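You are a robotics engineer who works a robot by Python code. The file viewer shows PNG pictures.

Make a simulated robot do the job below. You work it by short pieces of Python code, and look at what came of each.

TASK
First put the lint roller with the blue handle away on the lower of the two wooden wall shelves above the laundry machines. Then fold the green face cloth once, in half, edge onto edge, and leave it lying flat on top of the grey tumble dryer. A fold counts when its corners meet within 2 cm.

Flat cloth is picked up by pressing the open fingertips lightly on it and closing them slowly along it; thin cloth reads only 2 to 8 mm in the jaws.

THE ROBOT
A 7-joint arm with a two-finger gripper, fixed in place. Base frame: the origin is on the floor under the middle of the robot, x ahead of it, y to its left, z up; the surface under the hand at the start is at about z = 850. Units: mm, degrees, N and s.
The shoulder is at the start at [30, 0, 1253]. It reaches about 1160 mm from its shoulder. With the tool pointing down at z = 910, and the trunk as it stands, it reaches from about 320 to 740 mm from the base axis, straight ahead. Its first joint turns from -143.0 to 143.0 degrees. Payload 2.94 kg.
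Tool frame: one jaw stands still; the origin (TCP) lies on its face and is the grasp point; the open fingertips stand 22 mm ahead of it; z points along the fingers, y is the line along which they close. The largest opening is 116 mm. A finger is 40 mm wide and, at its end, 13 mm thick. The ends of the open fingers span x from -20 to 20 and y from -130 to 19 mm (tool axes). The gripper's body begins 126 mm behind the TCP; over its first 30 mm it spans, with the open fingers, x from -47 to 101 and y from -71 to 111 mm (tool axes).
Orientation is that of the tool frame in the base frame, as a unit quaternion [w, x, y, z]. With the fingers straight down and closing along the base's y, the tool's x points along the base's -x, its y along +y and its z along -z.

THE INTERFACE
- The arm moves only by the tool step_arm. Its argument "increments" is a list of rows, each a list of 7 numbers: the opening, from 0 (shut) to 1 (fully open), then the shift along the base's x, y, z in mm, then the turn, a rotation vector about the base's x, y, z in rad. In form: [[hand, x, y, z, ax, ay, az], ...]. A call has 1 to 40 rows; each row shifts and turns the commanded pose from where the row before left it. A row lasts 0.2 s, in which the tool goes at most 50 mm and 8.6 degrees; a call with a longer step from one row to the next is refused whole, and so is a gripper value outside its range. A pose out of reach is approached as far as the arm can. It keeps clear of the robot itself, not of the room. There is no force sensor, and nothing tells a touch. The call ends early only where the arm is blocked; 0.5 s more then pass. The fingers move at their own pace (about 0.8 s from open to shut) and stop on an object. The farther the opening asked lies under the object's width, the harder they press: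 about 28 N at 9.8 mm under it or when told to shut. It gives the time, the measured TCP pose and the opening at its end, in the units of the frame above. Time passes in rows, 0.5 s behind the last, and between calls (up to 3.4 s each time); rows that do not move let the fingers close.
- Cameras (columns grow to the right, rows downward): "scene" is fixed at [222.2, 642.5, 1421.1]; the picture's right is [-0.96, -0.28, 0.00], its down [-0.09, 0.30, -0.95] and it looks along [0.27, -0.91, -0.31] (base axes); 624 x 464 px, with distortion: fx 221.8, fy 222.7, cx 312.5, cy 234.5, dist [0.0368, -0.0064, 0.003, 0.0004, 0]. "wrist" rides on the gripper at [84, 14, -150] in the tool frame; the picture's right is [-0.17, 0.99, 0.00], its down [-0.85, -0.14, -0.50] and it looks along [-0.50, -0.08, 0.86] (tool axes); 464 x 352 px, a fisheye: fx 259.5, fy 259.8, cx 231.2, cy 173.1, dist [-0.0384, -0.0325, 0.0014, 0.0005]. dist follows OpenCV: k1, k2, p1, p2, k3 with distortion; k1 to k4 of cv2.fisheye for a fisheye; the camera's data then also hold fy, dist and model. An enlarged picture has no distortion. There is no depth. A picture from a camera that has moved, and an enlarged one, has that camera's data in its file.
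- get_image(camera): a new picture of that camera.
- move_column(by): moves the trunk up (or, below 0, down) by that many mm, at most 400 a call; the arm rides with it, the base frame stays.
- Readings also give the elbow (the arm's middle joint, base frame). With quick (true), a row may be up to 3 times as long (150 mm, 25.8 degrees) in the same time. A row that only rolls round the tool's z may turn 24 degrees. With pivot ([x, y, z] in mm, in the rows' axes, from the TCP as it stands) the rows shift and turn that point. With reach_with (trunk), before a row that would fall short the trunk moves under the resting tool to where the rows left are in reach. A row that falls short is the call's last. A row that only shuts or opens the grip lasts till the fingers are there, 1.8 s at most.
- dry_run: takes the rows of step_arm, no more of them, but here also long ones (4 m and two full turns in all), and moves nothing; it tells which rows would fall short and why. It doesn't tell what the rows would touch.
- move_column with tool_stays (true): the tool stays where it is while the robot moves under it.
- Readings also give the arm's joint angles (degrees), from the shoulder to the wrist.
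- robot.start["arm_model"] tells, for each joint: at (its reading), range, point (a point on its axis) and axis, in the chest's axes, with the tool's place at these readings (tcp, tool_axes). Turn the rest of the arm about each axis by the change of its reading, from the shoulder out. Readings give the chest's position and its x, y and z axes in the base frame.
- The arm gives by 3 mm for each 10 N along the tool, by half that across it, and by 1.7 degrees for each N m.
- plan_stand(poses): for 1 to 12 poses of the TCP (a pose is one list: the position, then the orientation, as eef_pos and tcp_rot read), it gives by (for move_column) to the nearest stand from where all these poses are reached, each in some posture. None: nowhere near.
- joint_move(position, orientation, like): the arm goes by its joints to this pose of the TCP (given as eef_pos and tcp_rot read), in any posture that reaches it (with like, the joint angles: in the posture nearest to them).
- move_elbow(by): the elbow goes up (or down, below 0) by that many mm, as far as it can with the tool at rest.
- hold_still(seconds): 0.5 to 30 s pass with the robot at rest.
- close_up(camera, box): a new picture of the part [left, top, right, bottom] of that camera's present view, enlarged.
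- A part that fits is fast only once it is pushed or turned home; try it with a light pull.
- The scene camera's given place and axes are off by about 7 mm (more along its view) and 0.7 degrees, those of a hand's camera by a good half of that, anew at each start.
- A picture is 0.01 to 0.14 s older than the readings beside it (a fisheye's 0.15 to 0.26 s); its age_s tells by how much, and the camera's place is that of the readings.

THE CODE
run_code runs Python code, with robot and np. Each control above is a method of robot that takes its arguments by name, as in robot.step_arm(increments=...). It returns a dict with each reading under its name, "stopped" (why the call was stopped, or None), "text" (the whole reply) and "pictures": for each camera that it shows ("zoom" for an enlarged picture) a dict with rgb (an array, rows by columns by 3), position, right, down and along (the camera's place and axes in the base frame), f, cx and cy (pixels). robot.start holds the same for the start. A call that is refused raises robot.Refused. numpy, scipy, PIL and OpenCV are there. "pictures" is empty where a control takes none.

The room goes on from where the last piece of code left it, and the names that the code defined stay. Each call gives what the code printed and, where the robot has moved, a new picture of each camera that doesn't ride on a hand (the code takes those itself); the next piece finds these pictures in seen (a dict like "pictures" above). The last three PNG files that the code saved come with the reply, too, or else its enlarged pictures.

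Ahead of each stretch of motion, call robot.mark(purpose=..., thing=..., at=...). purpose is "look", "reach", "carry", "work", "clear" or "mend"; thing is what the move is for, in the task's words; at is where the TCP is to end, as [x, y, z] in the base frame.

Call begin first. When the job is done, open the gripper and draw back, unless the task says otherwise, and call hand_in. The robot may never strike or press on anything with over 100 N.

Request:
begin()

```text
The code runs in /workdir/runs/start0.
clock: 0.0
eef_pos: [398.5, -127.5, 1558.1]
tcp_rot: [-0.001, 0.0, 1.0, 0.0]
finger_gap: 116.1
joint angles: [24.3, 3.0, -2.4, 13.9, 5.3, 38.5, -21.2]
elbow: [187.8, -44.0, 1835.2]
trunk travel left (down, up): [-432.0, 58.0]
chest position: [2.3, -1.9, 1337.1]
chest axes: [[1.0, 0.0004, -0.0011], [-0.0004, 1.0, 0.0004], [0.0011, -0.0004, 1.0]]
at 0 s; pictures: scene
```

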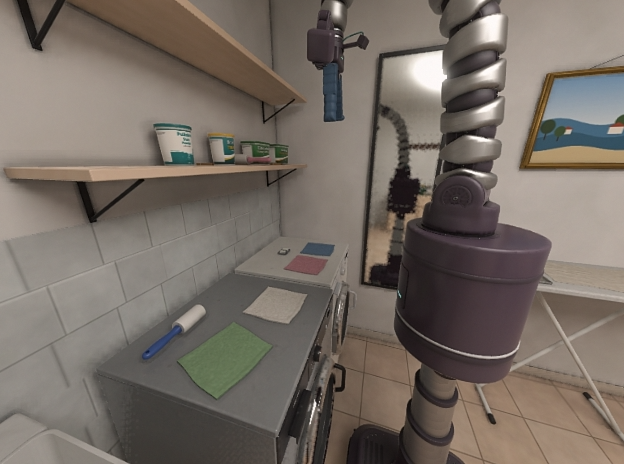

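```python
import json
from PIL import Image
print({k:(v if k not in('pictures',) else list(v.keys())) for k,v in robot.start.items()})
s=robot.get_image(camera='scene')
w=robot.get_image(camera='wrist')
print(w['text'])
pw=w['pictures']['wrist']; ps=s['pictures']['scene']
print({k:v for k,v in pw.items() if k!='rgb'})
print({k:v for k,v in ps.items() if k!='rgb'})
Image.fromarray(pw['rgb']).resize((928,704),Image.LANCZOS).save('w0.png')
Image.fromarray(ps['rgb']).resize((1248,928),Image.LANCZOS).save('s0.png')
z=robot.close_up(camera='scene',box=[120,270,320,420])
print({k:v for k,v in z['pictures']['zoom'].items() if k!='rgb'}, z['pictures']['zoom']['rgb'].shape)
Image.fromarray(z['pictures']['zoom']['rgb']).save('z0.png')
```

```text
{'stopped': None, 'text': 'clock: 0.0\neef_pos: [398.5, -127.5, 1558.1]\ntcp_rot: [-0.001, 0.0, 1.0, 0.0]\nfinger_gap: 116.1\njoint angles: [24.3, 3.0, -2.4, 13.9, 5.3, 38.5, -21.2]\nelbow: [187.8, -44.0, 1835.2]\ntrunk travel left (down, up): [-432.0, 58.0]\nchest position: [2.3, -1.9, 1337.1]\nchest axes: [[1.0, 0.0004, -0.0011], [-0.0004, 1.0, 0.0004], [0.0011, -0.0004, 1.0]]', 'clock': 0.0, 'eef_pos': [398.5, -127.5, 1558.1], 'tcp_rot': [-0.001, 0.0, 1.0, 0.0], 'finger_gap': 116.1, 'joint angles': [24.3, 3.0, -2.4, 13.9, 5.3, 38.5, -21.2], 'elbow': [187.8, -44.0, 1835.2], 'trunk travel left (down, up)': [-432.0, 58.0], 'chest position': [2.3, -1.9, 1337.1], 'chest axes': [[1.0, 0.0004, -0.0011], [-0.0004, 1.0, 0.0004], [0.0011, -0.0004, 1.0]], 'pictures': ['scene', 'wrist'], 'arm_model': {'at': [24.28, 2.98, -2.43, 13.87, 5.32, 38.5, -21.23], 'range': [[-141.0, 141.0], [-24.0, 37.0], [-36.0, 36.0], [-17.0, 37.0], [-164.0, 164.0], [-39.0, 39.0], [-172.0, 172.0]], 'point': [[28.6, 0.5, -84.0], [38.0, -3.8, 136.9], [58.4, -9.8, 271.6], [185.4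, -44.3, 499.1], [242.7, -66.6, 528.5], [395.5, -125.9, 486.2], [395.5, -125.9, 426.2]], 'axis': [[0.0011, -0.0004, -1.0], [1.2338, 2.7346, 0.0003], [1.8013, -0.8126, -0.3084], [1.5915, 3.6545, -0.3347], [0.841, -0.3268, 0.4311], [1.0864, 2.7964, 0.0002], [0.0008, -0.0002, -1.0]], 'slides': [False, False, False, False, False, False, False], 'tcp': [395.7, -126.0, 223.2], 'tool_axes': [[-1.0, 0.0, -0.0008], [0.0, 1.0, -0.0002], [0.0008, -0.0002, -1.0]]}}
taken
{'position': array([ 315.2, -113.4, 1708. ]), 'right': array([1.655e-01, 9.862e-01, 6.000e-04]), 'down': array([ 0.8536, -0.1435,  0.5008]), 'along': array([ 0.494 , -0.0823, -0.8656]), 'f': 259.5, 'cx': 231.2, 'cy': 173.1, 'fy': 259.8, 'dist': array([-0.0384, -0.0325,  0.0014,  0.0005]), 'model': 'fisheye', 'age_s': 0.227}
{'position': array([ 222.2,  642.5, 1421.1]), 'right': array([-0.9599, -0.2803,  0.    ]), 'down': array([-0.0876,  0.2999, -0.95  ]), 'along': array([ 0.2663, -0.9119, -0.3124]), 'f': 221.8, 'cx': 312.5, 'cy': 234.5, 'fy': 222.7, 'dist': array([ 0.0368, -0.0064,  0.003 ,  0.0004,  0.    ]), 'model': 'radial', 'age_s': 0.037}
{'position': array([ 222.2,  642.5, 1421.1]), 'right': array([-0.9599, -0.2803,  0.    ]), 'down': array([-0.0876,  0.2999, -0.95  ]), 'along': array([ 0.2663, -0.9119, -0.3124]), 'f': 698.7, 'cx': 596.2, 'cy': -107.3, 'age_s': 0.037} (458, 624, 3)
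at 0 s; pictures: w0.png, s0.png, z0.png
```

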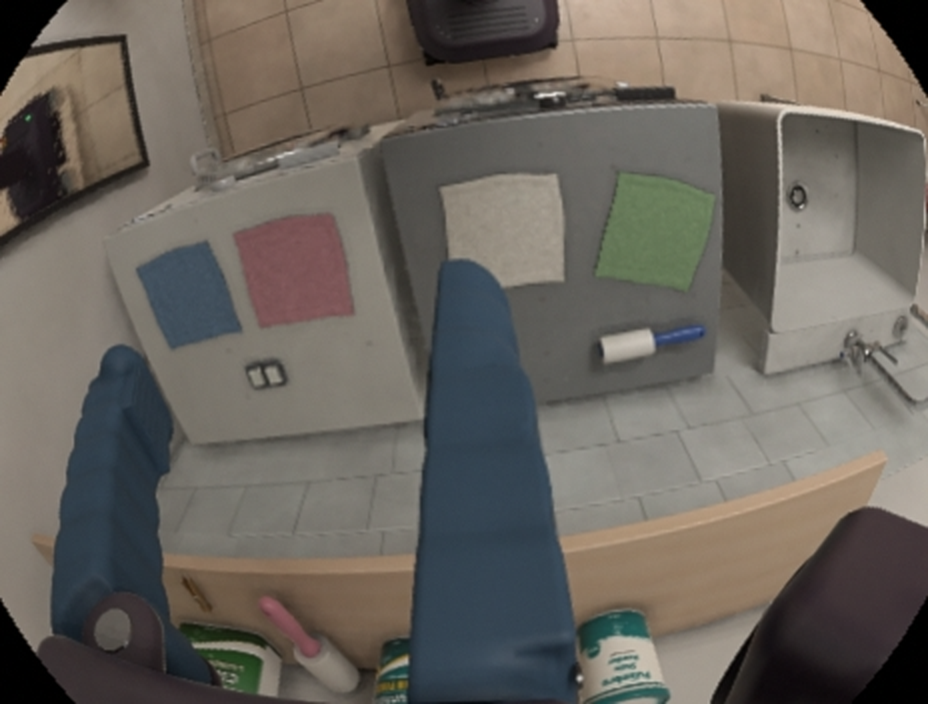

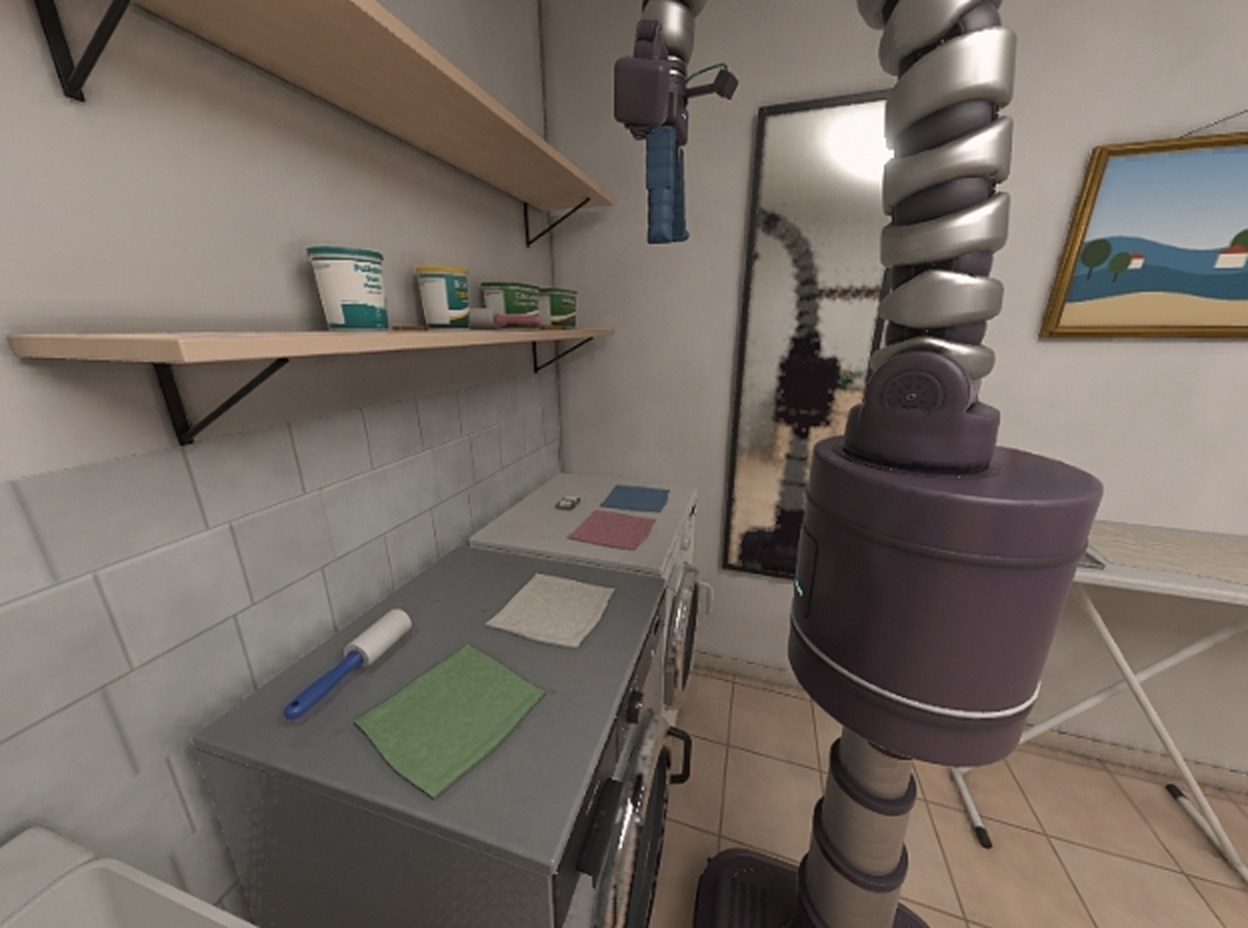

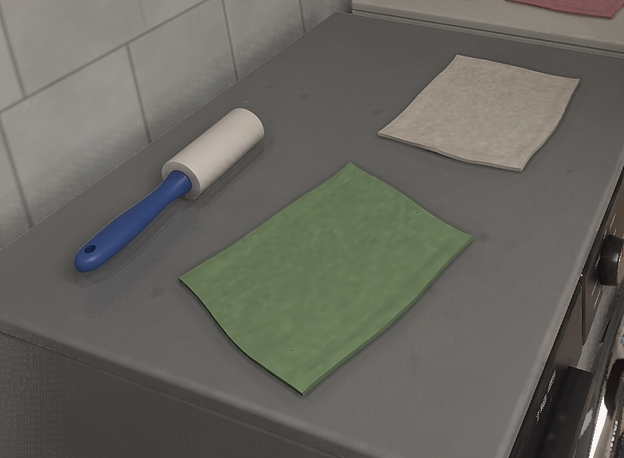

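```python
import cv2
from scipy.spatial.transform import Rotation as R
def ray(p,u,v):
    m=p.get('model'); fx=p['f']; fy=p.get('fy',fx)
    K=np.array([[fx,0,p['cx']],[0,fy,p['cy']],[0,0,1.]])
    pt=np.array([[[u,v]]],float)
    if m=='fisheye': x,y=cv2.fisheye.undistortPoints(pt,K,np.array(p['dist'],float))[0,0]
    elif m=='radial': x,y=cv2.undistortPoints(pt,K,np.array(p['dist'],float))[0,0]
    else: x,y=(u-p['cx'])/fx,(v-p['cy'])/fy
    d=x*np.array(p['right'])+y*np.array(p['down'])+np.array(p['along'])
    return np.array(p['position'],float),d/np.linalg.norm(d)
def proj(p,X):
    X=np.atleast_2d(np.array(X,float))-p['position']
    c=np.stack([X@p['right'],X@p['down'],X@p['along']],1)
    m=p.get('model'); fx=p['f']; fy=p.get('fy',fx)
    K=np.array([[fx,0,p['cx']],[0,fy,p['cy']],[0,0,1.]])
    if m=='fisheye': return cv2.fisheye.projectPoints(c[:,None,:],np.zeros(3),np.zeros(3),K,np.array(p['dist'],float))[0][:,0]
    if m=='radial': return cv2.projectPoints(c,np.zeros(3),np.zeros(3),K,np.array(p['dist'],float))[0][:,0]
    return np.stack([fx*c[:,0]/c[:,2]+p['cx'],fy*c[:,1]/c[:,2]+p['cy']],1)
def onz(p,u,v,z):
    o,d=ray(p,u,v); return o+d*(z-o[2])/d[2]
def tri(*rs):
    A=np.zeros((3,3));b=np.zeros(3)
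    for o,d in rs:
        M=np.eye(3)-np.outer(d,d);A+=M;b+=M@o
    X=np.linalg.solve(A,b)
    return X,[round(float(np.linalg.norm(np.cross(X-o,d))),1) for o,d in rs]
def zoom(cam,box,name=None):
    p=robot.close_up(camera=cam,box=box)['pictures']['zoom']
    if name: Image.fromarray(p['rgb']).save(name)
    return p
np.set_printoptions(precision=1,suppress=True)
zs0=z['pictures']['zoom']
zw1=zoom('wrist',[270,65,390,205],'a.png')
zs1=zoom('scene',[0,100,200,230],'b.png')
zs2=zoom('scene',[170,60,330,200],'c.png')
print(zw1['rgb'].shape,zs1['rgb'].shape,zs2['rgb'].shape)
```

```text
(464, 464, 3) (458, 624, 3) (458, 624, 3)
at 0 s; pictures: a.png, b.png, c.png
```

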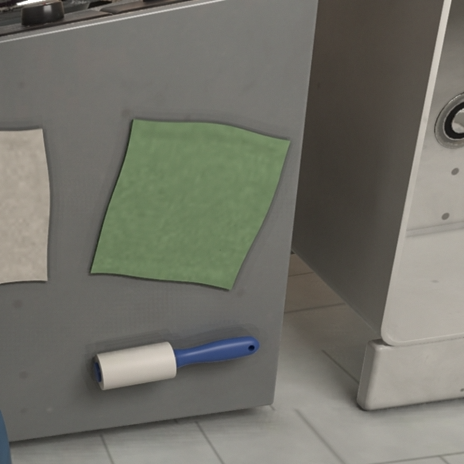

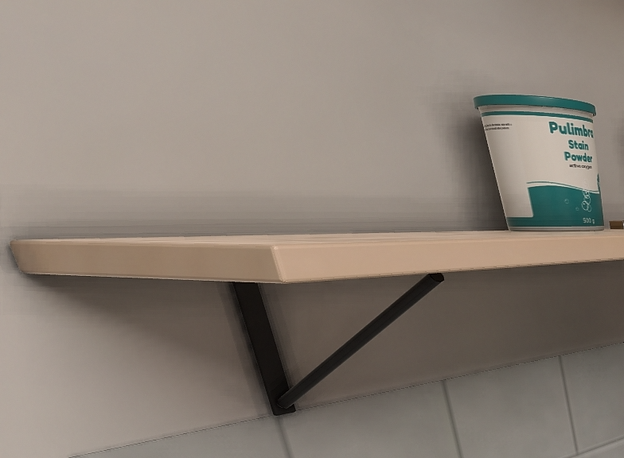

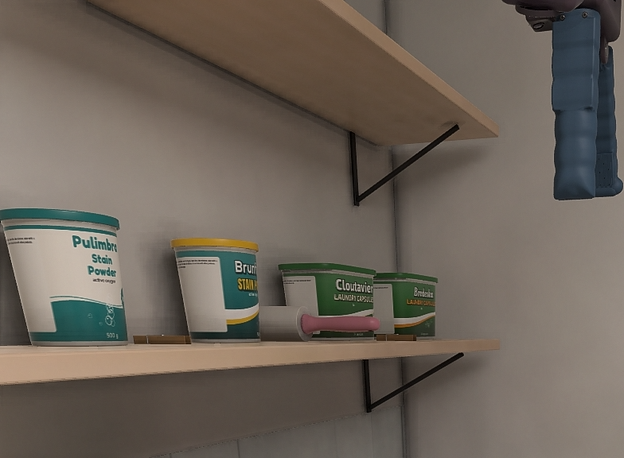

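```python
pairs={'A(near,-y)':((472,236),(134,120)),'B(near,+y)':((303,393),(290,141)),'C(far,+y)':((179,279),(231,290)),'D(far,-y)':((351,163),(91,272)),
'hole':((90,249),(251,347)),'neck':((181,181),(177,358))}
for k,(a,b) in pairs.items():
    print(k,tri(ray(zs0,*a),ray(zw1,*b)),onz(zs0,*a,853),onz(zw1,*b,853))
print('shelf corner',tri(ray(zs1,273,246),ray(pw,886/2,459/2)))
print('shelf far corner',tri(ray(zs2,499,341),ray(pw,33/2,541/2)))
print('dryer corner back',tri(ray(ps,194/2,742/2),ray(zw1,273,404)))
print('dryer corner front',tri(ray(ps,552/2,872/2),ray(pw,717/2,104/2)))
zw2=zoom('wrist',[270,210,464,352],'a.png')
zs3=zoom('scene',[0,0,200,130],'b.png')
zw3=zoom('wrist',[290,150,365,195],'c.png')
```

```text
A(near,-y) (array([508.3, 125.2, 857.1]), [0.9, 0.9]) [509.4 121.4 853. ] [510.2 126.6 853. ]
B(near,+y) (array([566.1, 313.2, 857.1]), [0.5, 0.5]) [569.2 310.8 853. ] [566.8 315.1 853. ]
C(far,+y) (array([754. , 254.1, 859.1]), [0.8, 0.8]) [758.7 250.  853. ] [758.  257.2 853. ]
D(far,-y) (array([694.4,  66.5, 860. ]), [1.9, 1.9]) [697.9  59.7 853. ] [699.5  68.7 853. ]
hole (array([830.1, 273.5, 892.1]), [0.7, 0.7]) [876.  246.2 853. ] [853.9 291.6 853. ]
neck (array([829.2, 173.1, 889.7]), [2.2, 2.2]) [867.9 141.2 853. ] [854.8 187.1 853. ]
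shelf corner (array([ 732.9,  341.3, 1402.7]), [1.5, 1.5])
shelf far corner (array([ 723.4, -900.2, 1402.9]), [11.4, 11.4])
dryer corner back (array([958.3, 331.6, 850.1]), [3.4, 3.4])
dryer corner front (array([394.9, 335.6, 840.1]), [1.4, 1.4])
at 0 s; pictures: a.png, b.png, c.png
```

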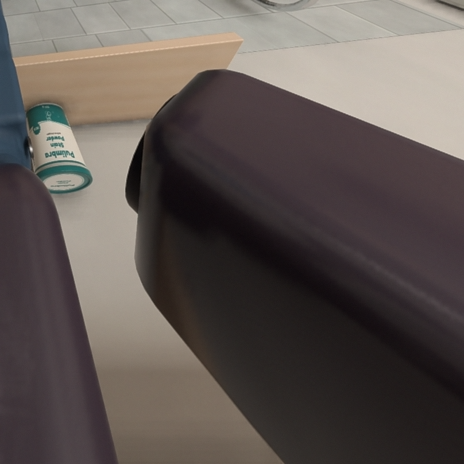

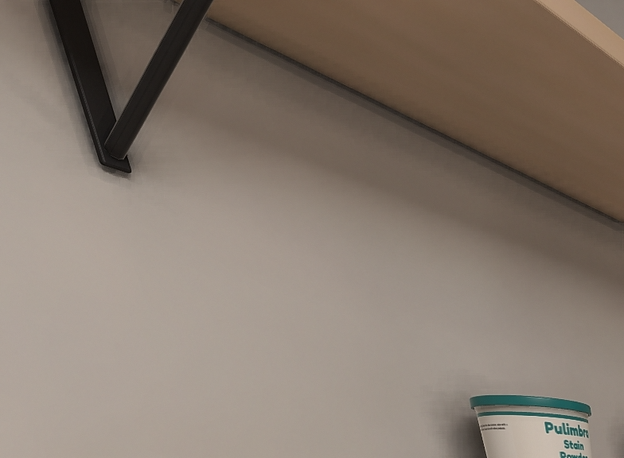

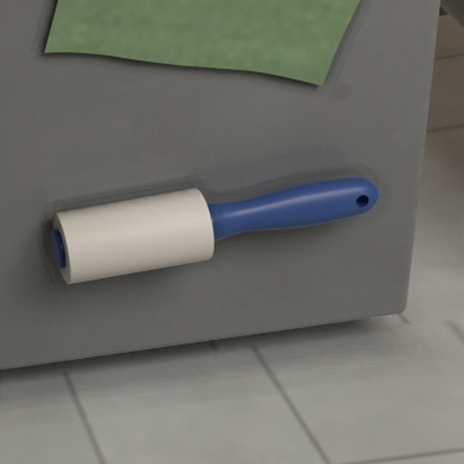

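```python
zs4=zoom('scene',[132,292,216,366],'a.png')
def onx(p,u,v,x):
    o,d=ray(p,u,v); return o+d*(x-o[0])/d[0]
def ony(p,u,v,y):
    o,d=ray(p,u,v); return o+d*(y-o[1])/d[1]
for nm,uv in {'endL top':(55,213),'endL bot':(68,283),'R top':(200,188),'R bot':(213,258),'tip':(379,194),'neck':(213,221),'hand top':(335,180),'hand bot':(338,219),'cap':(57,248)}.items():
    print(nm,onz(zw3,*uv,880))
print('shelf back corner',onz(zs1,12,241,1403),ony(zs1,12,241,341),ony(zs1,273,246,341),ony(zs1,283,282,341))
print('upper shelf far corner',onx(zs2,499,131,728),onx(zs2,499,137,728))
print('upper front edge',onx(ps,352/2,0,730),onx(ps,376/2,0,730))
print('tub', tri(ray(zs1,534,101),ray(zw2,63,183)), tri(ray(zs1,557,229),ray(zw2,46,106)))
print('shelf edge wrist',[onz(pw,u/2,v/2,1403) for u,v in [(886,459),(700,522),(570,548),(400,570),(200,566),(33,541)]])
print('shelf back',[onz(zw2,u,v,1403) for u,v in [(150,118),(80,124)]])
print('bracket upper',tri(ray(zs3,116,168),ray(ps,75/2,97/2)))
```

```text
endL top [812.5  65.2 880. ]
endL bot [873.1  72.8 880. ]
R top [809.1 166.2 880. ]
R bot [869.  176.8 880. ]
tip [834.9 290.5 880. ]
neck [837.7 175.9 880. ]
hand top [818.3 259.1 880. ]
hand bot [850.8 263.5 880. ]
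cap [841.8  65.8 880. ]
shelf back corner [1042.9  315.7 1403. ] [ 979.4  341.  1404.4] [ 734.7  341.  1404. ] [ 735.2  341.  1384. ]
upper shelf far corner [ 728.  -957.8 1796.5] [ 728.  -957.5 1785.9]
upper front edge [ 730.    67.4 1782.2] [ 730.    26.3 1803.1]
tub (array([ 911. ,  -28.3, 1533.2]), [0.7, 0.7]) (array([ 898. ,  -19.2, 1403.1]), [3.5, 3.5])
shelf edge wrist [array([ 730.2,  338.2, 1403. ]), array([ 730.1,   59.5, 1403. ]), array([ 729.2,  -76.9, 1403. ]), array([ 735.6, -247.5, 1403. ]), array([ 731.8, -495.4, 1403. ]), array([ 740.6, -911.6, 1403. ])]
shelf back [array([ 986.4,  229.7, 1403. ]), array([ 986.5,   62.9, 1403. ])]
bracket upper (array([ 222.2,  642.5, 1421.1]), [0.0, 0.0])
at 0 s; pictures: a.png
```

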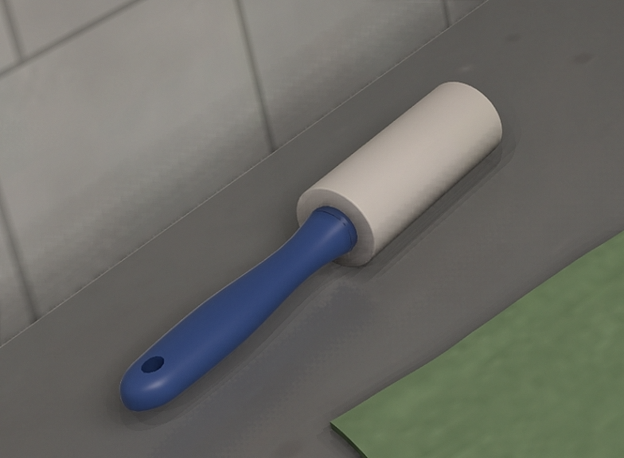

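```python
def quat(M):
    q=R.from_matrix(M).as_quat(); return [float(q[3]),float(q[0]),float(q[1]),float(q[2])]
def mat(q): return R.from_quat([q[1],q[2],q[3],q[0]]).as_matrix()
M0=np.diag([-1.,1,-1])
def ori(yaw,pitch=0,pdir=0):
    # yaw about base z from the start pose; then fingers tilt by pitch toward heading pdir
    ax=np.array([np.sin(np.radians(pdir)),-np.cos(np.radians(pdir)),0])
    return R.from_rotvec(ax*np.radians(pitch)).as_matrix()@R.from_euler('z',yaw,degrees=True).as_matrix()@M0
print(np.round(ori(90,30),2).tolist())
for yaw in (90,-90):
  for t in (0,10,15,20,25,30,40):
    r=robot.plan_stand(poses=[[832,180,880]+quat(ori(yaw,t))])
    r2=robot.plan_stand(poses=[[820,180,1435]+quat(ori(yaw,t))])
    print(yaw,t,r['text'].replace('\n',' | '),'||',r2['text'].replace('\n',' | '))
```

```text
[[-0.0, -0.87, 0.5], [-1.0, 0.0, 0.0], [-0.0, -0.5, -0.87]]
90 0 by: None || by: None
90 10 by: None || by: None
90 15 by: None || by: None
90 20 by: -100.0 || by: None
90 25 by: -100.0 || by: None
90 30 by: 0.0 || by: None
90 40 by: 0.0 || by: 0.0
-90 0 by: None || by: None
-90 10 by: None || by: None
-90 15 by: None || by: None
-90 20 by: -100.0 || by: None
-90 25 by: -100.0 || by: None
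-90 30 by: 0.0 || by: None
-90 40 by: 0.0 || by: 0.0
at 0 s; pictures: scene
```

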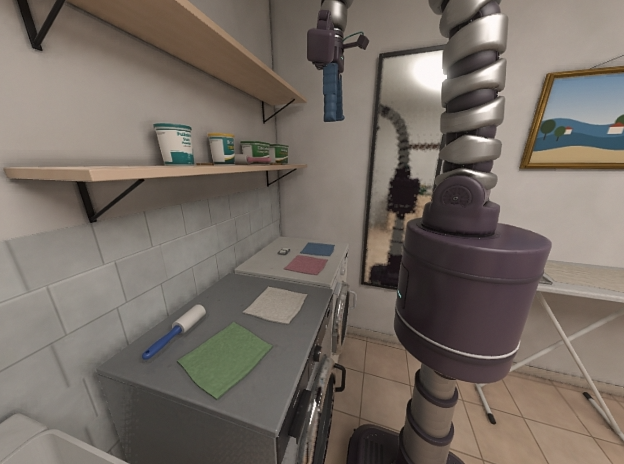

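```python
state={'p':np.array(robot.start['eef_pos'],float),'M':mat(robot.start['tcp_rot']),'g':1.0}
def seg(p0,M0_,g0,p1,M1,g1,n=None,v=35,w=6.5,ease=True):
    p0=np.array(p0,float);p1=np.array(p1,float)
    rv=R.from_matrix(M1@M0_.T).as_rotvec()
    if n is None: n=int(max(1,np.ceil(np.linalg.norm(p1-p0)/v),np.ceil(np.degrees(np.linalg.norm(rv))/w)))
    t=np.linspace(0,1,n+1)
    if ease and n>3: t=0.6*t+0.4*(0.5-0.5*np.cos(np.pi*t))
    return [[float(g0+(g1-g0)*t[i+1])]+list(map(float,(p1-p0)*(t[i+1]-t[i])))+list(map(float,rv*(t[i+1]-t[i]))) for i in range(n)]
def long_rows(wps):
    p,M=state['p'],state['M'];rows=[]
    for p1,M1 in wps:
        rows+=seg(p,M,1,p1,M1,1,n=1);p,M=np.array(p1,float),M1
    return rows
for t in (26,28,30):
    print(t,robot.dry_run(increments=long_rows([([772,205,990],ori(90,t)),([826,205,880],ori(90,t))]))['text'])
for x in (790,810,830):
  for t in (30,33,36,40):
    r2=robot.plan_stand(poses=[[x,215,1430]+quat(ori(90,t)),[x-20,215,1465]+quat(ori(90,t))])
    r3=robot.plan_stand(poses=[[x,215,1430]+quat(ori(100,t,10)),[x-20,215,1465]+quat(ori(100,t,10))])
    print(x,t,r2['text'],r3['text'])
```

```text
26 every row is in reach
28 every row is in reach
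30 every row is in reach
790 30 by: 0.0 by: 0.0
790 33 by: 0.0 by: 0.0
790 36 by: 0.0 by: 0.0
790 40 by: 0.0 by: 0.0
810 30 by: 0.0 by: 0.0
810 33 by: 0.0 by: 0.0
810 36 by: 0.0 by: 0.0
810 40 by: 0.0 by: 0.0
830 30 by: None by: None
830 33 by: None by: 0.0
830 36 by: 0.0 by: 0.0
830 40 by: 0.0 by: 0.0
at 0 s; pictures: scene
```

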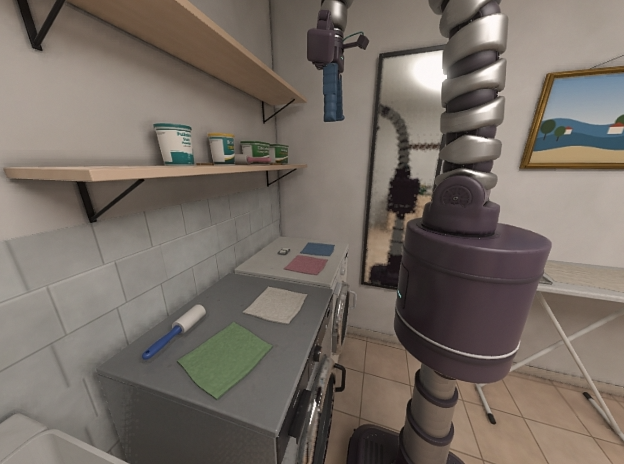

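```python
def go(wps,show=True,**kw):
    # wps: list of (p,M,g[,dict])
    p,M,g=state['p'],state['M'],state['g'];rows=[]
    for wp in wps:
        p1,M1,g1=wp[:3];o=wp[3] if len(wp)>3 else {}
        M1=M if M1 is None else M1; g1=g if g1 is None else g1; p1=p if p1 is None else np.array(p1,float)
        rows+=seg(p,M,g,p1,M1,g1,**o);p,M,g=p1,M1,g1
    return run(rows,p,M,g,show,**kw)
def run(rows,p,M,g,show=True,**kw):
    r=robot.step_arm(increments=rows,**kw)
    state.update(p=np.array(p,float),M=M,g=g)
    e=R.from_matrix(mat(r['tcp_rot'])@M.T).as_rotvec()
    if show: print(len(rows),'rows;',r['text'].replace('\n',' | '),'\n stopped',r['stopped'],'err',np.array(r['eef_pos'])-p,np.degrees(e))
    return r
def wrist(name=None,k=2):
    p=robot.get_image(camera='wrist')['pictures']['wrist']
    if name: Image.fromarray(p['rgb']).resize((464*k,352*k),Image.LANCZOS).save(name)
    return p
Mg=ori(91.5,29,1.5)
pg=np.array([822,205,884.])
pre=pg-Mg[:,2]*100
print(pre)
robot.mark(purpose='reach',thing='lint roller with the blue handle',at=list(pg))
r=go([(pre,Mg,0.5,dict(v=36))])
pw1=wrist('a.png')
zs5=zoom('scene',[110,230,260,380],'b.png')
```

```text
[773.5 203.7 971.5]
22 rows; clock: 5.0 | eef_pos: [774.0, 205.5, 970.0] | tcp_rot: [-0.178, 0.695, -0.675, 0.174] | finger_gap: 57.6 | joint angles: [9.1, 28.5, -20.6, 10.6, -24.8, 9.4, -39.4] | elbow: [476.2, 124.9, 1392.1] | joints allow a turn about the tool's z of: [260.0, -130.0] | trunk travel left (down, up): [-432.0, 58.0] | chest position: [3.8, 0.7, 1338.9] | chest axes: [[1.0, -0.0002, -0.0024], [0.0002, 1.0, -0.0008], [0.0024, 0.0008, 1.0]] 
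 stopped None err [ 0.5  1.8 -1.5] [-0.1  0.2  0.1]
at 5 s; pictures: scene, a.png, b.png
```

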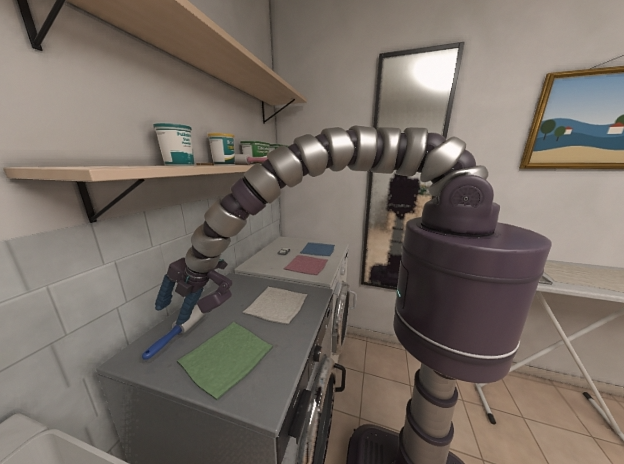

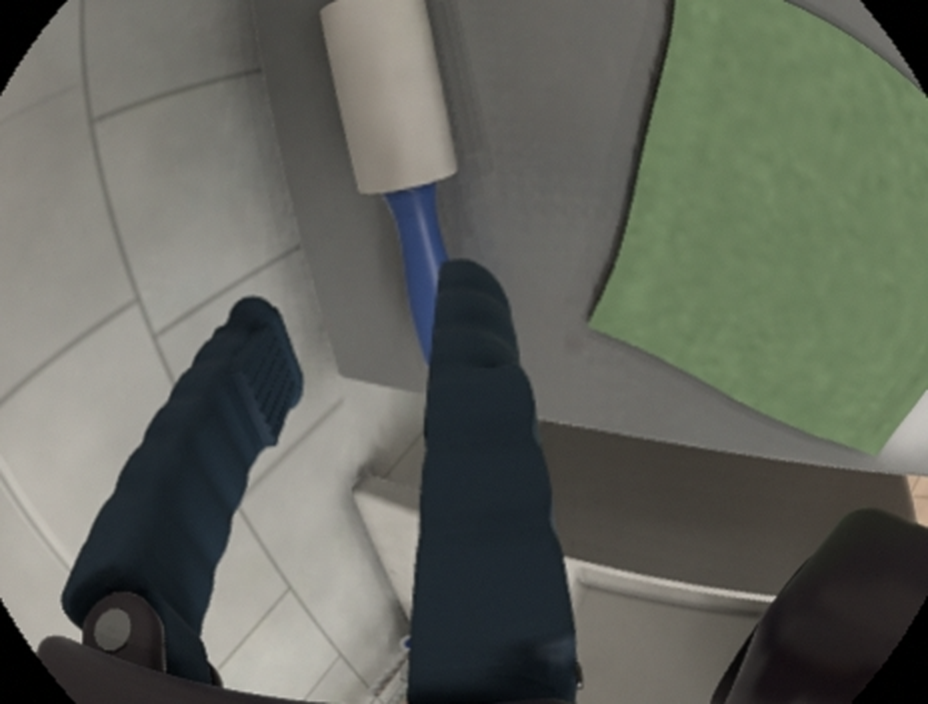

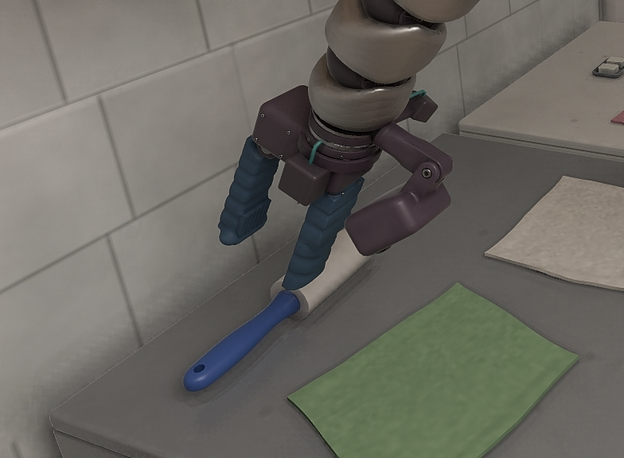

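```python
P1=np.array(r['eef_pos']);M1=mat(r['tcp_rot'])
zs6=zoom('scene',[135,280,225,365],'a.png')
zw4=zoom('wrist',[95,70,275,250],'b.png')
zw5=zoom('wrist',[140,0,280,140],'c.png')
for nm,t in {'fix tip':[0,6,22],'fix tip x+':[20,0,22],'fix tip x-':[-20,0,22],'mov':[0,-57.6,22],'mov x+':[20,-57.6,22],'tcp':[0,0,0]}.items():
    X=P1+M1@np.array(t);print(nm,proj(zs6,X),proj(zw4,X))
print(zs6['f'],zw4['f'],zw5['f'])
```

```text
fix tip [[301.8 232.4]] [[376.7 228.9]]
fix tip x+ [[320.8 204.1]] [[349.3 177.5]]
fix tip x- [[264.2 250.3]] [[368.7 280.4]]
mov [[211.4 171.3]] [[199.  256.1]]
mov x+ [[240.9 150.3]] [[180.6 204.7]]
tcp [[302.3 201.4]] [[359.6 263. ]]
1220.9 560.0 620.4
at 5 s; pictures: a.png, b.png, c.png
```

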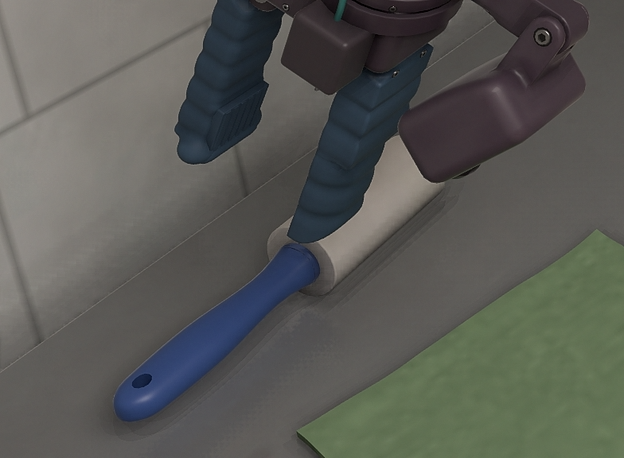

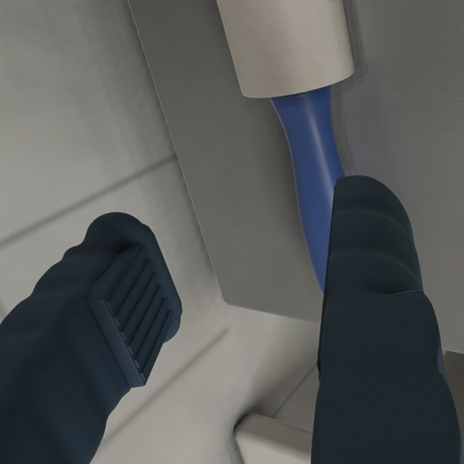

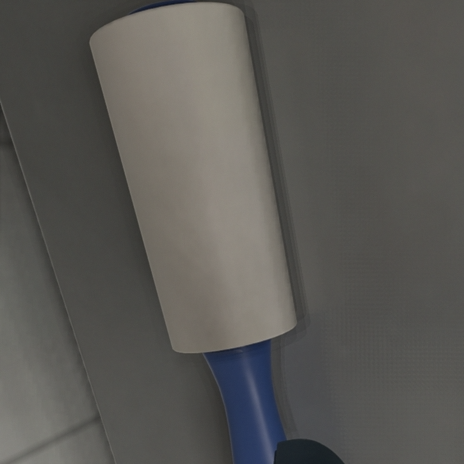

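```python
from PIL import ImageDraw
def sheet(items,name,half=16,k=8,cols=5):
    # items: (label,pic,u,v)
    S=2*half*k; rows=(len(items)+cols-1)//cols
    im=Image.new('RGB',(cols*(S+4),rows*(S+4)))
    for i,(lab,p,u,v) in enumerate(items):
        A=np.array([[1/k,0,u-half+0.5/k],[0,1/k,v-half+0.5/k]])
        c=cv2.warpAffine(p['rgb'],A,(S,S),flags=cv2.INTER_CUBIC|cv2.WARP_INVERSE_MAP).astype(float)
        lo,hi=np.percentile(c,1),np.percentile(c,99); c=np.clip((c-lo)/(hi-lo+1)*200+30,0,255).astype(np.uint8)
        c=Image.fromarray(c);d=ImageDraw.Draw(c);m=half*k
        for a in [(m-14,m,m-4,m),(m+4,m,m+14,m),(m,m-14,m,m-4),(m,m+4,m,m+14)]: d.line(a,fill=(255,0,0))
        d.text((3,3),f'{lab} {u:.1f},{v:.1f}',fill=(255,255,0))
        im.paste(c,((i%cols)*(S+4),(i//cols)*(S+4)))
    im.save(name)
zw6=zoom('wrist',[270,100,464,260])
Image.fromarray(zw6['rgb']).save('b.png')
pts={'A':(508.3,125.2,857.1),'B':(566.1,313.2,857.1),'C':(754,254.1,859.1),'D':(694.4,66.5,860)}
it=[]
for k,(a,b) in list(pairs.items())[:4]: it+=[(k[0]+' s',zs0,*a),(k[0]+' w0',zw1,*b)]
for k in 'BC': it.append((k+' w1',zw6,*proj(zw6,pts[k])[0]))
it+=[('W1 s',zs0,378,133),('W1 w0',zw1,47,281),('W2 s',zs0,522,168),('W2 w0',zw1,42,129),('C s6',zs6,297,431)]
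sheet(it,'a.png')
```

```text
at 5 s; pictures: b.png, a.png
```

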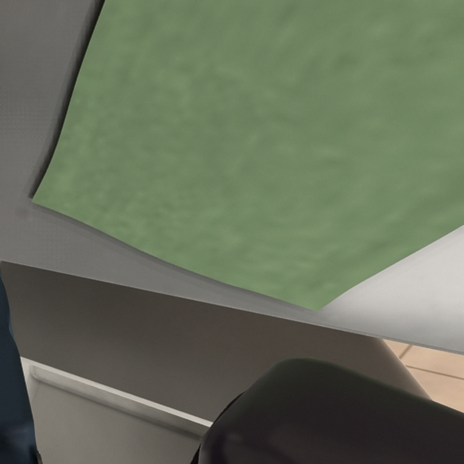

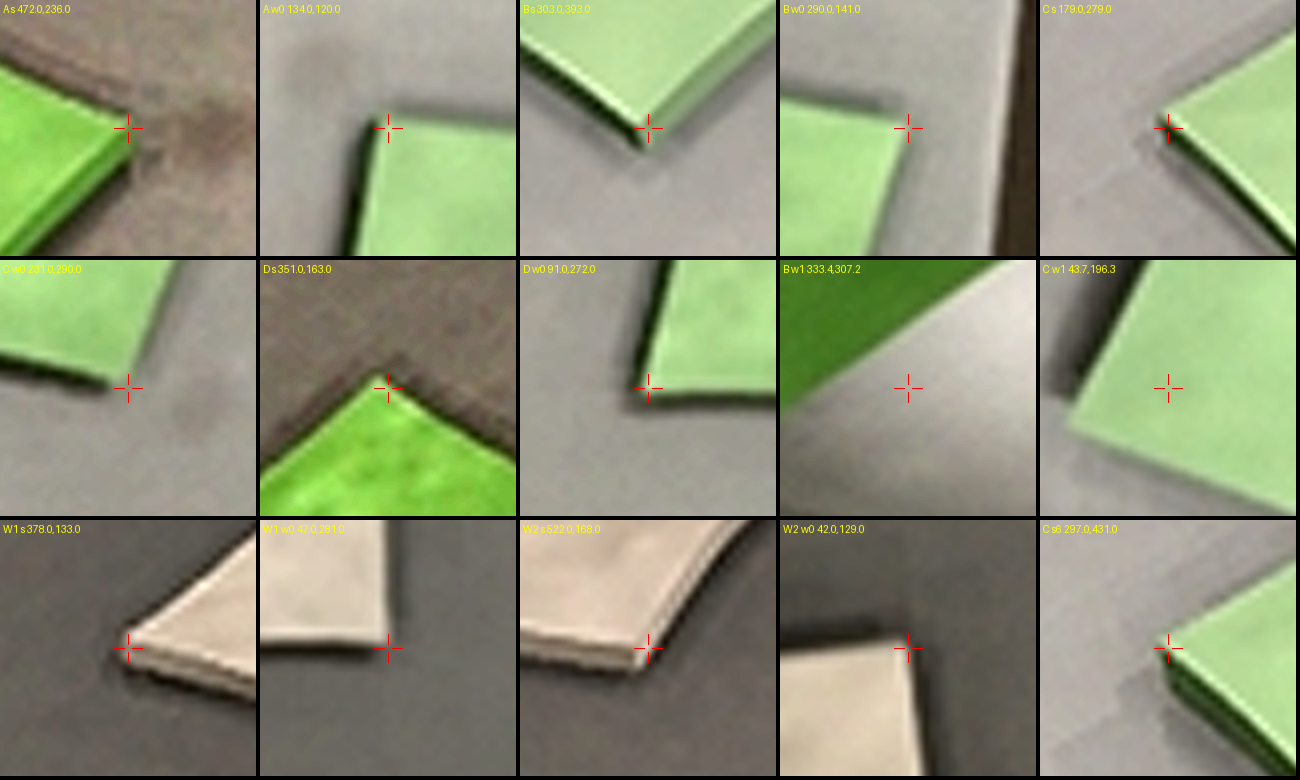

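```python
from scipy.optimize import least_squares
from scipy.ndimage import map_coordinates, gaussian_filter
def edge(p,a,b,n=6,w=7,ch=None):
    g=p['rgb'].astype(float); g=g.mean(2) if ch is None else g@np.array(ch,float)
    g=gaussian_filter(g,0.8)
    a=np.array(a,float);b=np.array(b,float);t=(b-a)/np.linalg.norm(b-a);nn=np.array([-t[1],t[0]]);out=[]
    s=np.arange(-w,w+.01,.25)
    for f in np.linspace(0,1,n):
        c=a+(b-a)*f
        pr=np.mean([map_coordinates(g,[(c+t*o)[1]+s*nn[1],(c+t*o)[0]+s*nn[0]],order=1) for o in (-2,-1,0,1,2)],0)
        out.append(c+nn*s[np.argmax(np.abs(np.gradient(pr)))])
    return out
Mst=mat(robot.start['tcp_rot'])
for p_ in (pw,zw1,zw2,zw3): p_['M']=Mst
for p_ in (pw1,zw4,zw5,zw6): p_['M']=M1
cal=np.zeros(12)
def cray(p,u,v,c=None):
    c=cal if c is None else c
    o,d=ray(p,u,v)
    return fix((o,d,p.get('M')),c)
def fix(r_,c):
    o,d,M=r_
    if M is None: return o+c[0:3],R.from_rotvec(np.radians(c[3:6])).apply(d)
    return o+M@c[6:9],R.from_rotvec(M@np.radians(c[9:12])).apply(d)
def raw(p,u,v): return ray(p,u,v)+(p.get('M'),)
obs={'A':[raw(zs0,472.3,235.3),raw(zw1,132.6,118.8)],'B':[raw(zs0,302.3,392.3),raw(zw1,290,140.4),raw(zw6,317,310)],
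'C':[raw(zs0,178,277.6),raw(zw1,230.6,290.4),raw(zw6,31,200.8),raw(zs6,296,430.8)],'D':[raw(zs0,350.2,161.2),raw(zw1,90,272.6)],
'W1':[raw(zs0,377.2,132),raw(zw1,47,280)],'W2':[raw(zs0,521.3,167.5),raw(zw1,42,127.8)],
'shelf':[raw(zs1,273,246),raw(zw2,243,39)],'hole':[raw(zs4,152.5,364),raw(zw3,362,201)]}
sil=[]
for p_,a,b in [(zs4,(315,184),(430,93)),(zs4,(380,250),(490,153)),(zw3,(70,209),(185,189)),(zw3,(80,281),(200,260)),(zw5,(94,60),(167,325)),(zw5,(248,35),(294,305))]:
    e=edge(p_,a,b);print(np.round(e,1).tolist()); sil+=[raw(p_,*q) for q in e]
# fixed finger's inner face (tool y=0) edge at tool x=+20
fe=edge(zw4,(335,195),(325,285),n=4,ch=[0,0,1]);print(fe)
names=list(obs)
def res(x):
    c=x[:12];out=[c[0:3]/5,c[3:6]/0.45,c[6:9]/2.7,c[9:12]/0.27]
    X=x[12:12+3*len(names)].reshape(-1,3);cx_,cz,hd,rad,zt=x[-5:]
    for k,Xk in zip(names,X):
        for r_ in obs[k]:
            o,d=fix(r_,c);L=np.linalg.norm(Xk-o);out.append(np.cross(Xk-o,d)/(0.4+L*0.0008)/(3 if k in('shelf','hole') else 1))
        if k in 'ABCD' or k[0]=='W': out.append([(Xk[2]-zt-4)/1.0])
    a0=np.array([cx_,170,cz]);ad=np.array([np.cos(hd),np.sin(hd),0])
    for r_ in sil:
        o,d=fix(r_,c);n=np.cross(ad,d);n/=np.linalg.norm(n);out.append([(abs((a0-o)@n)-rad)/1.0])
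    out.append([(cz-rad-zt)/0.7,(zt-850)/5])
    for q in fe:
        o,d=fix(raw(zw4,*q),c);o=M1.T@(o-P1);d=M1.T@d;Y=o+d*(19-o[0])/d[0];out.append([Y[1]/1.5])
    return np.concatenate([np.ravel(o_) for o_ in out])
x0=np.concatenate([np.zeros(12)]+[tri(*[r_[:2] for r_ in obs[k]])[0] for k in names]+[[838,878,np.pi/2,25,852]])
f=least_squares(res,x0);cal=f.x[:12]
sd=np.sqrt(np.diag(np.linalg.inv(f.jac.T@f.jac)))
print('cost',f.cost,'cal',np.round(cal,2).tolist())
for k,Xk in zip(names,f.x[12:-5].reshape(-1,3)): print(k,Xk)
print('roll',f.x[-5:],np.degrees(f.x[-3]),sd[-5:])
```

```text
[[314.5, 183.4], [337.5, 165.2], [360.4, 146.8], [383.5, 128.8], [406.4, 110.4], [429.5, 92.4]]
[[379.2, 249.1], [401.0, 229.5], [423.0, 210.1], [444.5, 190.1], [466.5, 170.7], [488.7, 151.5]]
[[70.2, 210.2], [93.2, 206.0], [116.2, 202.2], [139.1, 197.7], [162.1, 193.7], [185.1, 189.7]]
[[80.1, 281.5], [104.1, 277.3], [128.1, 273.3], [152.1, 269.1], [176.1, 264.7], [200.1, 260.7]]
[[93.5, 60.1], [107.9, 113.2], [122.2, 166.3], [136.8, 219.3], [151.2, 272.3], [165.8, 325.3]]
[[247.0, 35.2], [256.2, 89.2], [265.4, 143.2], [274.9, 197.1], [284.3, 251.1], [293.5, 305.1]]
[array([333. , 194.8]), array([329.9, 224.8]), array([327.3, 254.9]), array([324.5, 284.9])]
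cost 6.407293969199353 cal [-0.77, 0.59, -0.02, 0.11, -0.14, 0.59, -1.87, 4.06, 0.96, -0.23, -0.11, 0.25]
A [512.1 130.4 859. ]
B [570.3 318.7 858.9]
C [760.2 260.3 859.5]
D [701.5  71.3 859.6]
W1 [702.4  14.  859.4]
W2 [503.3  22.  859.3]
shelf [ 736.6  346.4 1403.5]
hole [837.9 279.8 890.9]
roll [843.5 880.9   1.6  25.6 855.3] 91.78117469042797 [1.6 2.4 0.  0.2 2.4]
at 5 s; pictures: none, as the robot has not moved
```

```python
cx_,cz,hd,rad,zt=f.x[-5:]
a0=np.array([cx_,170,cz]);ad=np.array([np.cos(hd),np.sin(hd),0])
def axd(p,u,v):
    o,d=cray(p,u,v);n=np.cross(ad,d);n/=np.linalg.norm(n)
    s=np.linalg.lstsq(np.stack([ad,-d],1),o-a0,rcond=None)[0][0]
    return round(170+s,1),round(float((a0-o)@n),1)
def bluemask(p):
    a=p['rgb'].astype(int);return (a[...,2]-a[...,0]>25)&(a[...,2]-a[...,1]>18)
for p_ in (zw3,zs4,zw4):
    m=bluemask(p_).astype(np.uint8);cs=max(cv2.findContours(m,cv2.RETR_EXTERNAL,cv2.CHAIN_APPROX_NONE)[0],key=len)[:,0]
    v=np.array([axd(p_,*c) for c in cs[::2]])
    print([(y,v[abs(v[:,0]-y)<4,1].min(),v[abs(v[:,0]-y)<4,1].max()) for y in range(180,300,10) if (abs(v[:,0]-y)<4).any()])
def intool(p,u,v,x,P):
    o,d=cray(p,u,v);M=p['M'];o=M.T@(o-P);d=M.T@d;return o+d*(x-o[0])/d[0]
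for nm,uv,x in [('fix tip in',(338,178),16),('fix tip mid',(358,176),16),('fix out',(385,186),16),('fix out2',(408,215),20),('mov tip',(116,212),16),('mov tip in',(146,226),16),('mov tip out',(87,232),18),('pad tip',(141,245),17),('pad base',(103,299),17),('pad base far',(146,385),-17),('pad tip far',(171,312),-17)]:
    print(nm,intool(zw4,*uv,x,P1))
print('hinge',intool(pw1,113/2,630/2,22,P1), 'open tip',intool(pw,122/2,346/2,16,np.array(robot.start['eef_pos'])))
```

```text
[(180, np.float64(-13.1), np.float64(11.9)), (190, np.float64(-12.3), np.float64(11.0)), (200, np.float64(-11.5), np.float64(9.9)), (210, np.float64(-12.1), np.float64(10.4)), (220, np.float64(-13.2), np.float64(11.4)), (230, np.float64(-14.2), np.float64(12.4)), (240, np.float64(-14.9), np.float64(13.1)), (250, np.float64(-15.3), np.float64(13.2)), (260, np.float64(-15.2), np.float64(13.2)), (270, np.float64(-14.9), np.float64(12.6)), (280, np.float64(-14.1), np.float64(12.0)), (290, np.float64(-12.4), np.float64(9.9))]
[(180, np.float64(-14.0), np.float64(13.3)), (190, np.float64(-12.1), np.float64(11.1)), (200, np.float64(-10.8), np.float64(10.0)), (210, np.float64(-11.5), np.float64(10.4)), (220, np.float64(-12.2), np.float64(11.4)), (230, np.float64(-13.5), np.float64(12.3)), (240, np.float64(-13.9), np.float64(13.0)), (250, np.float64(-14.0), np.float64(13.2)), (260, np.float64(-13.8), np.float64(13.1)), (270, np.float64(-13.3), np.float64(12.9)), (280, np.float64(-12.7), np.float64(12.4)), (290, np.float64(-10.5), np.float64(10.8))]
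[(180, np.float64(-13.1), np.float64(13.5)), (190, np.float64(-11.9), np.float64(11.7)), (200, np.float64(-10.6), np.float64(10.5)), (210, np.float64(-11.1), np.float64(11.1)), (220, np.float64(-11.9), np.float64(12.3)), (230, np.float64(-5.4), np.float64(13.2)), (240, np.float64(-3.0), np.float64(14.0)), (250, np.float64(0.2), np.float64(14.0)), (260, np.float64(3.3), np.float64(14.0)), (270, np.float64(6.5), np.float64(13.5)), (280, np.float64(9.0), np.float64(12.9))]
fix tip in [16.   0.2 29.1]
fix tip mid [16.   7.1 27.9]
fix out [16.  15.7 15.2]
fix out2 [ 20.   20.9 -17.2]
mov tip [ 16.  -80.4  32.3]
mov tip in [ 16.  -63.2  14.7]
mov tip out [ 18.  -81.9  12.9]
pad tip [ 17.  -58.8  -2. ]
pad base [ 17.  -58.6 -31.5]
pad base far [-17.  -62.1 -25.5]
pad tip far [-17.  -65.9  13.2]
hinge [  22.   -53.3 -123.7] open tip [  16.  -139.     9.1]
at 5 s; pictures: none, as the robot has not moved
```

```python
def wrist(name=None,k=2):
    p=robot.get_image(camera='wrist')['pictures']['wrist'];p['M']=mat(last['tcp_rot'])
    if name: Image.fromarray(p['rgb']).resize((464*k,352*k),Image.LANCZOS).save(name)
    return p
def zoom(cam,box,name=None):
    p=robot.close_up(camera=cam,box=box)['pictures']['zoom']
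    if cam=='wrist': p['M']=mat(last['tcp_rot'])
    if name: Image.fromarray(p['rgb']).save(name)
    return p
pg=np.array([824.5,205.5,883.5])
robot.mark(purpose='reach',thing='lint roller with the blue handle',at=list(pg))
last=go([(pg-Mg[:,2]*18+Mg[:,1]*3,Mg,0.42,dict(n=4,ease=False)),(pg,Mg,0.42,dict(n=3))])
zw7=zoom('wrist',[130,50,310,230],'a.png')
zs7=zoom('scene',[130,295,210,370],'b.png')
```

```text
7 rows; clock: 7.6 | eef_pos: [825.6, 206.7, 885.1] | tcp_rot: [-0.18, 0.695, -0.675, 0.172] | finger_gap: 49.0 | joint angles: [-4.5, 36.3, -8.6, 2.2, -23.4, 12.4, -56.6] | elbow: [498.6, 128.8, 1271.4] | joints allow a turn about the tool's z of: [250.0, -110.0] | trunk travel left (down, up): [-432.0, 58.0] | chest position: [2.8, -0.6, 1337.6] | chest axes: [[1.0, 0.0001, -0.0025], [-0.0001, 1.0, -0.0007], [0.0025, 0.0007, 1.0]] 
 stopped None err [1.1 1.2 1.6] [0.2 0.2 0.2]
at 8 s; pictures: scene, a.png, b.png
```

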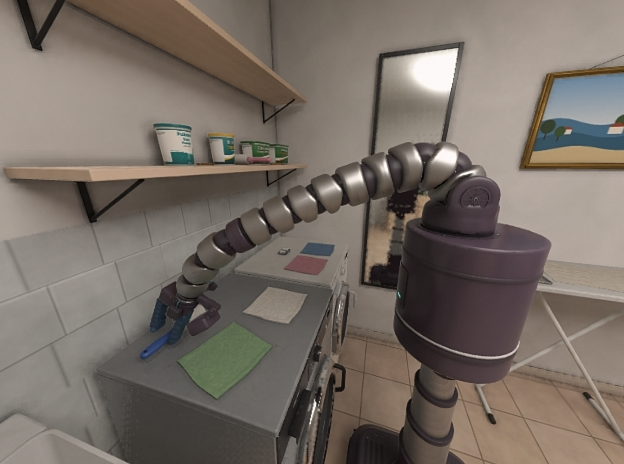

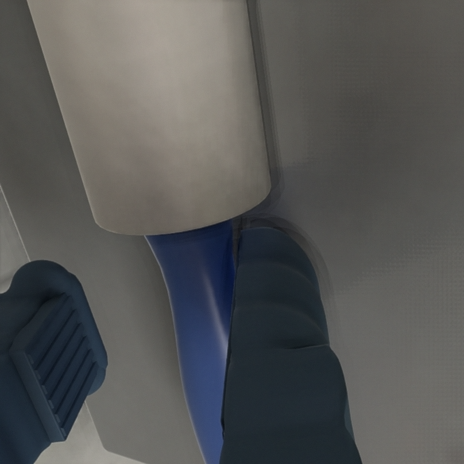

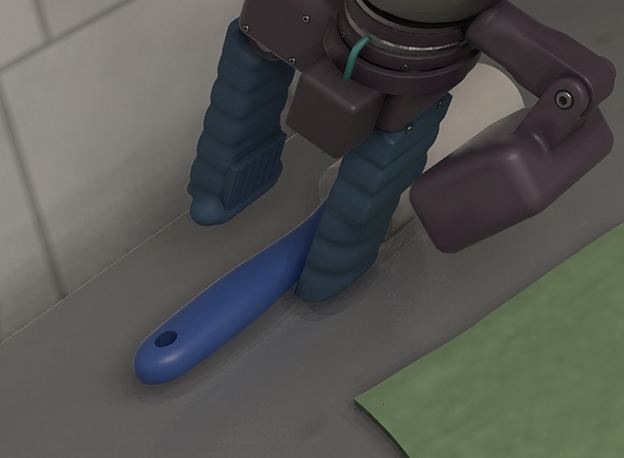

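```python
P2=np.array(last['eef_pos']);M2=mat(last['tcp_rot'])
s2=[]
for a,b in [((34,20),(88,200)),((249,20),(268,175))]:
    e=edge(zw7,a,b);print([axd(zw7,*q) for q in e]);s2+=[raw(zw7,*q) for q in e]
for a,b in [((155,325),(250,258)),((185,368),(280,292))]:
    e=edge(zs7,a,b,ch=[-1,0,1]);print([axd(zs7,*q) for q in e])
def res2(x):
    a0_=np.array([x[0],170,x[1]]);ad_=np.array([np.cos(x[2]),np.sin(x[2]),0]);out=[]
    for r_ in s2:
        o,d=fix(r_,cal);n=np.cross(ad_,d);n/=np.linalg.norm(n);out.append(abs((a0_-o)@n)-rad)
    return out
g=least_squares(res2,[cx_,cz,hd]);print(g.x,np.degrees(g.x[2]),g.cost)
C=np.array([g.x[0],170,g.x[1]])+37*np.array([np.cos(g.x[2]),np.sin(g.x[2]),0]);print('handle in tool',M2.T@(C-P2))
print('prior',M2.T@(a0+37*ad-P2))
```

```text
[(np.float64(122.0), 22.4), (np.float64(129.8), 22.6), (np.float64(138.0), 22.9), (np.float64(146.7), 23.1), (np.float64(156.0), 23.4), (np.float64(165.8), 23.7)]
[(np.float64(131.1), -28.8), (np.float64(138.1), -28.5), (np.float64(145.5), -28.2), (np.float64(153.3), -27.9), (np.float64(161.5), -27.7), (np.float64(170.2), -27.4)]
[(np.float64(278.6), 17.5), (np.float64(269.1), 17.5), (np.float64(259.4), 17.6), (np.float64(249.5), 17.3), (np.float64(239.4), 16.5), (np.float64(229.0), 15.5)]
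[(np.float64(281.5), -7.7), (np.float64(271.8), -8.5), (np.float64(261.7), -9.3), (np.float64(251.4), -9.9), (np.float64(240.8), -10.1), (np.float64(229.7), -9.7)]
[842.4 879.4   1.6] 89.36167871824075 0.008390666148022717
handle in tool [  0.2 -12.3  13.3]
prior [  0.2 -12.7  11.8]
at 8 s; pictures: none, as the robot has not moved
```

```python
from scipy.interpolate import PchipInterpolator, CubicSpline
from scipy.spatial.transform import Slerp
def spline_rows(wps,v=38,w=7,acc=14,vend=None):
    P=[state['p']]+[np.array(x[0],float) for x in wps];Ms=[state['M']];G=[state['g']]
    for x in wps: Ms.append(Ms[-1] if x[1] is None else x[1]);G.append(G[-1] if x[2] is None else x[2])
    P=np.array(P);Rs=R.from_matrix(np.array(Ms))
    ang=np.degrees((Rs[1:]*Rs[:-1].inv()).magnitude())
    s=np.r_[0,np.cumsum(np.maximum(np.linalg.norm(np.diff(P,axis=0),axis=1),ang*v/w)+1e-6)]
    sp=PchipInterpolator(s,P);sl=Slerp(s,Rs)
    u=np.linspace(0,s[-1],1500);X=sp(u);Q=sl(u)
    dl=np.maximum(np.linalg.norm(np.diff(X,axis=0),axis=1),np.degrees((Q[1:]*Q[:-1].inv()).magnitude())*v/w)+1e-9
    L=np.r_[0,np.cumsum(dl)];Lm=(L[1:]+L[:-1])/2
    vel=np.minimum(v,np.minimum(np.sqrt(2*acc*Lm)+1,np.sqrt(2*(vend or acc)*(L[-1]-Lm))+1))
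    T=np.r_[0,np.cumsum(dl/vel)];n=int(np.ceil(T[-1]))
    uu=np.clip(np.interp(np.linspace(0,T[-1],n+1),T,u),0,s[-1]);X=sp(uu);Q=sl(uu);gg=np.interp(uu,s,G)
    rv=(Q[1:]*Q[:-1].inv()).as_rotvec()
    return [[float(gg[i+1])]+list(map(float,X[i+1]-X[i]))+list(map(float,rv[i])) for i in range(n)],P[-1],Ms[-1],G[-1]
robot.mark(purpose='reach',thing='lint roller with the blue handle',at=list(pg+Mg[:,2]*2))
last=go([(pg+Mg[:,2]*2+Mg[:,1]*0.5,None,0.3,dict(n=2)),(None,None,0.1,dict(n=3)),(None,None,0.1,dict(n=1))])
zw8=zoom('wrist',[130,50,310,230],'a.png')
zs8=zoom('scene',[130,295,210,370],'b.png')
Mp=ori(90,34,0)
carry=[([790,207,945],Mg,None),([690,212,1130],ori(91,31,1),None),([645,220,1390],Mp,None),([690,224,1475],Mp,None),([812,224,1462],Mp,None)]
rows,*end=spline_rows(carry)
print(len(rows),robot.dry_run(increments=rows)['text'])
```

```text
6 rows; clock: 9.6 | eef_pos: [823.4, 205.4, 884.4] | tcp_rot: [-0.181, 0.694, -0.675, 0.173] | finger_gap: 21.0 | joint angles: [-7.9, 35.8, -6.4, 2.9, -21.2, 11.7, -57.9] | elbow: [495.5, 134.1, 1275.6] | joints allow a turn about the tool's z of: [250.0, -110.0] | trunk travel left (down, up): [-432.0, 58.0] | chest position: [2.8, -0.6, 1337.6] | chest axes: [[1.0, 0.0, -0.0025], [0.0, 1.0, -0.0007], [0.0025, 0.0007, 1.0]] 
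 stopped None err [-1.6 -0.1  2.9] [0.2 0.  0.2]
23 every row is in reach
at 10 s; pictures: scene, a.png, b.png
```

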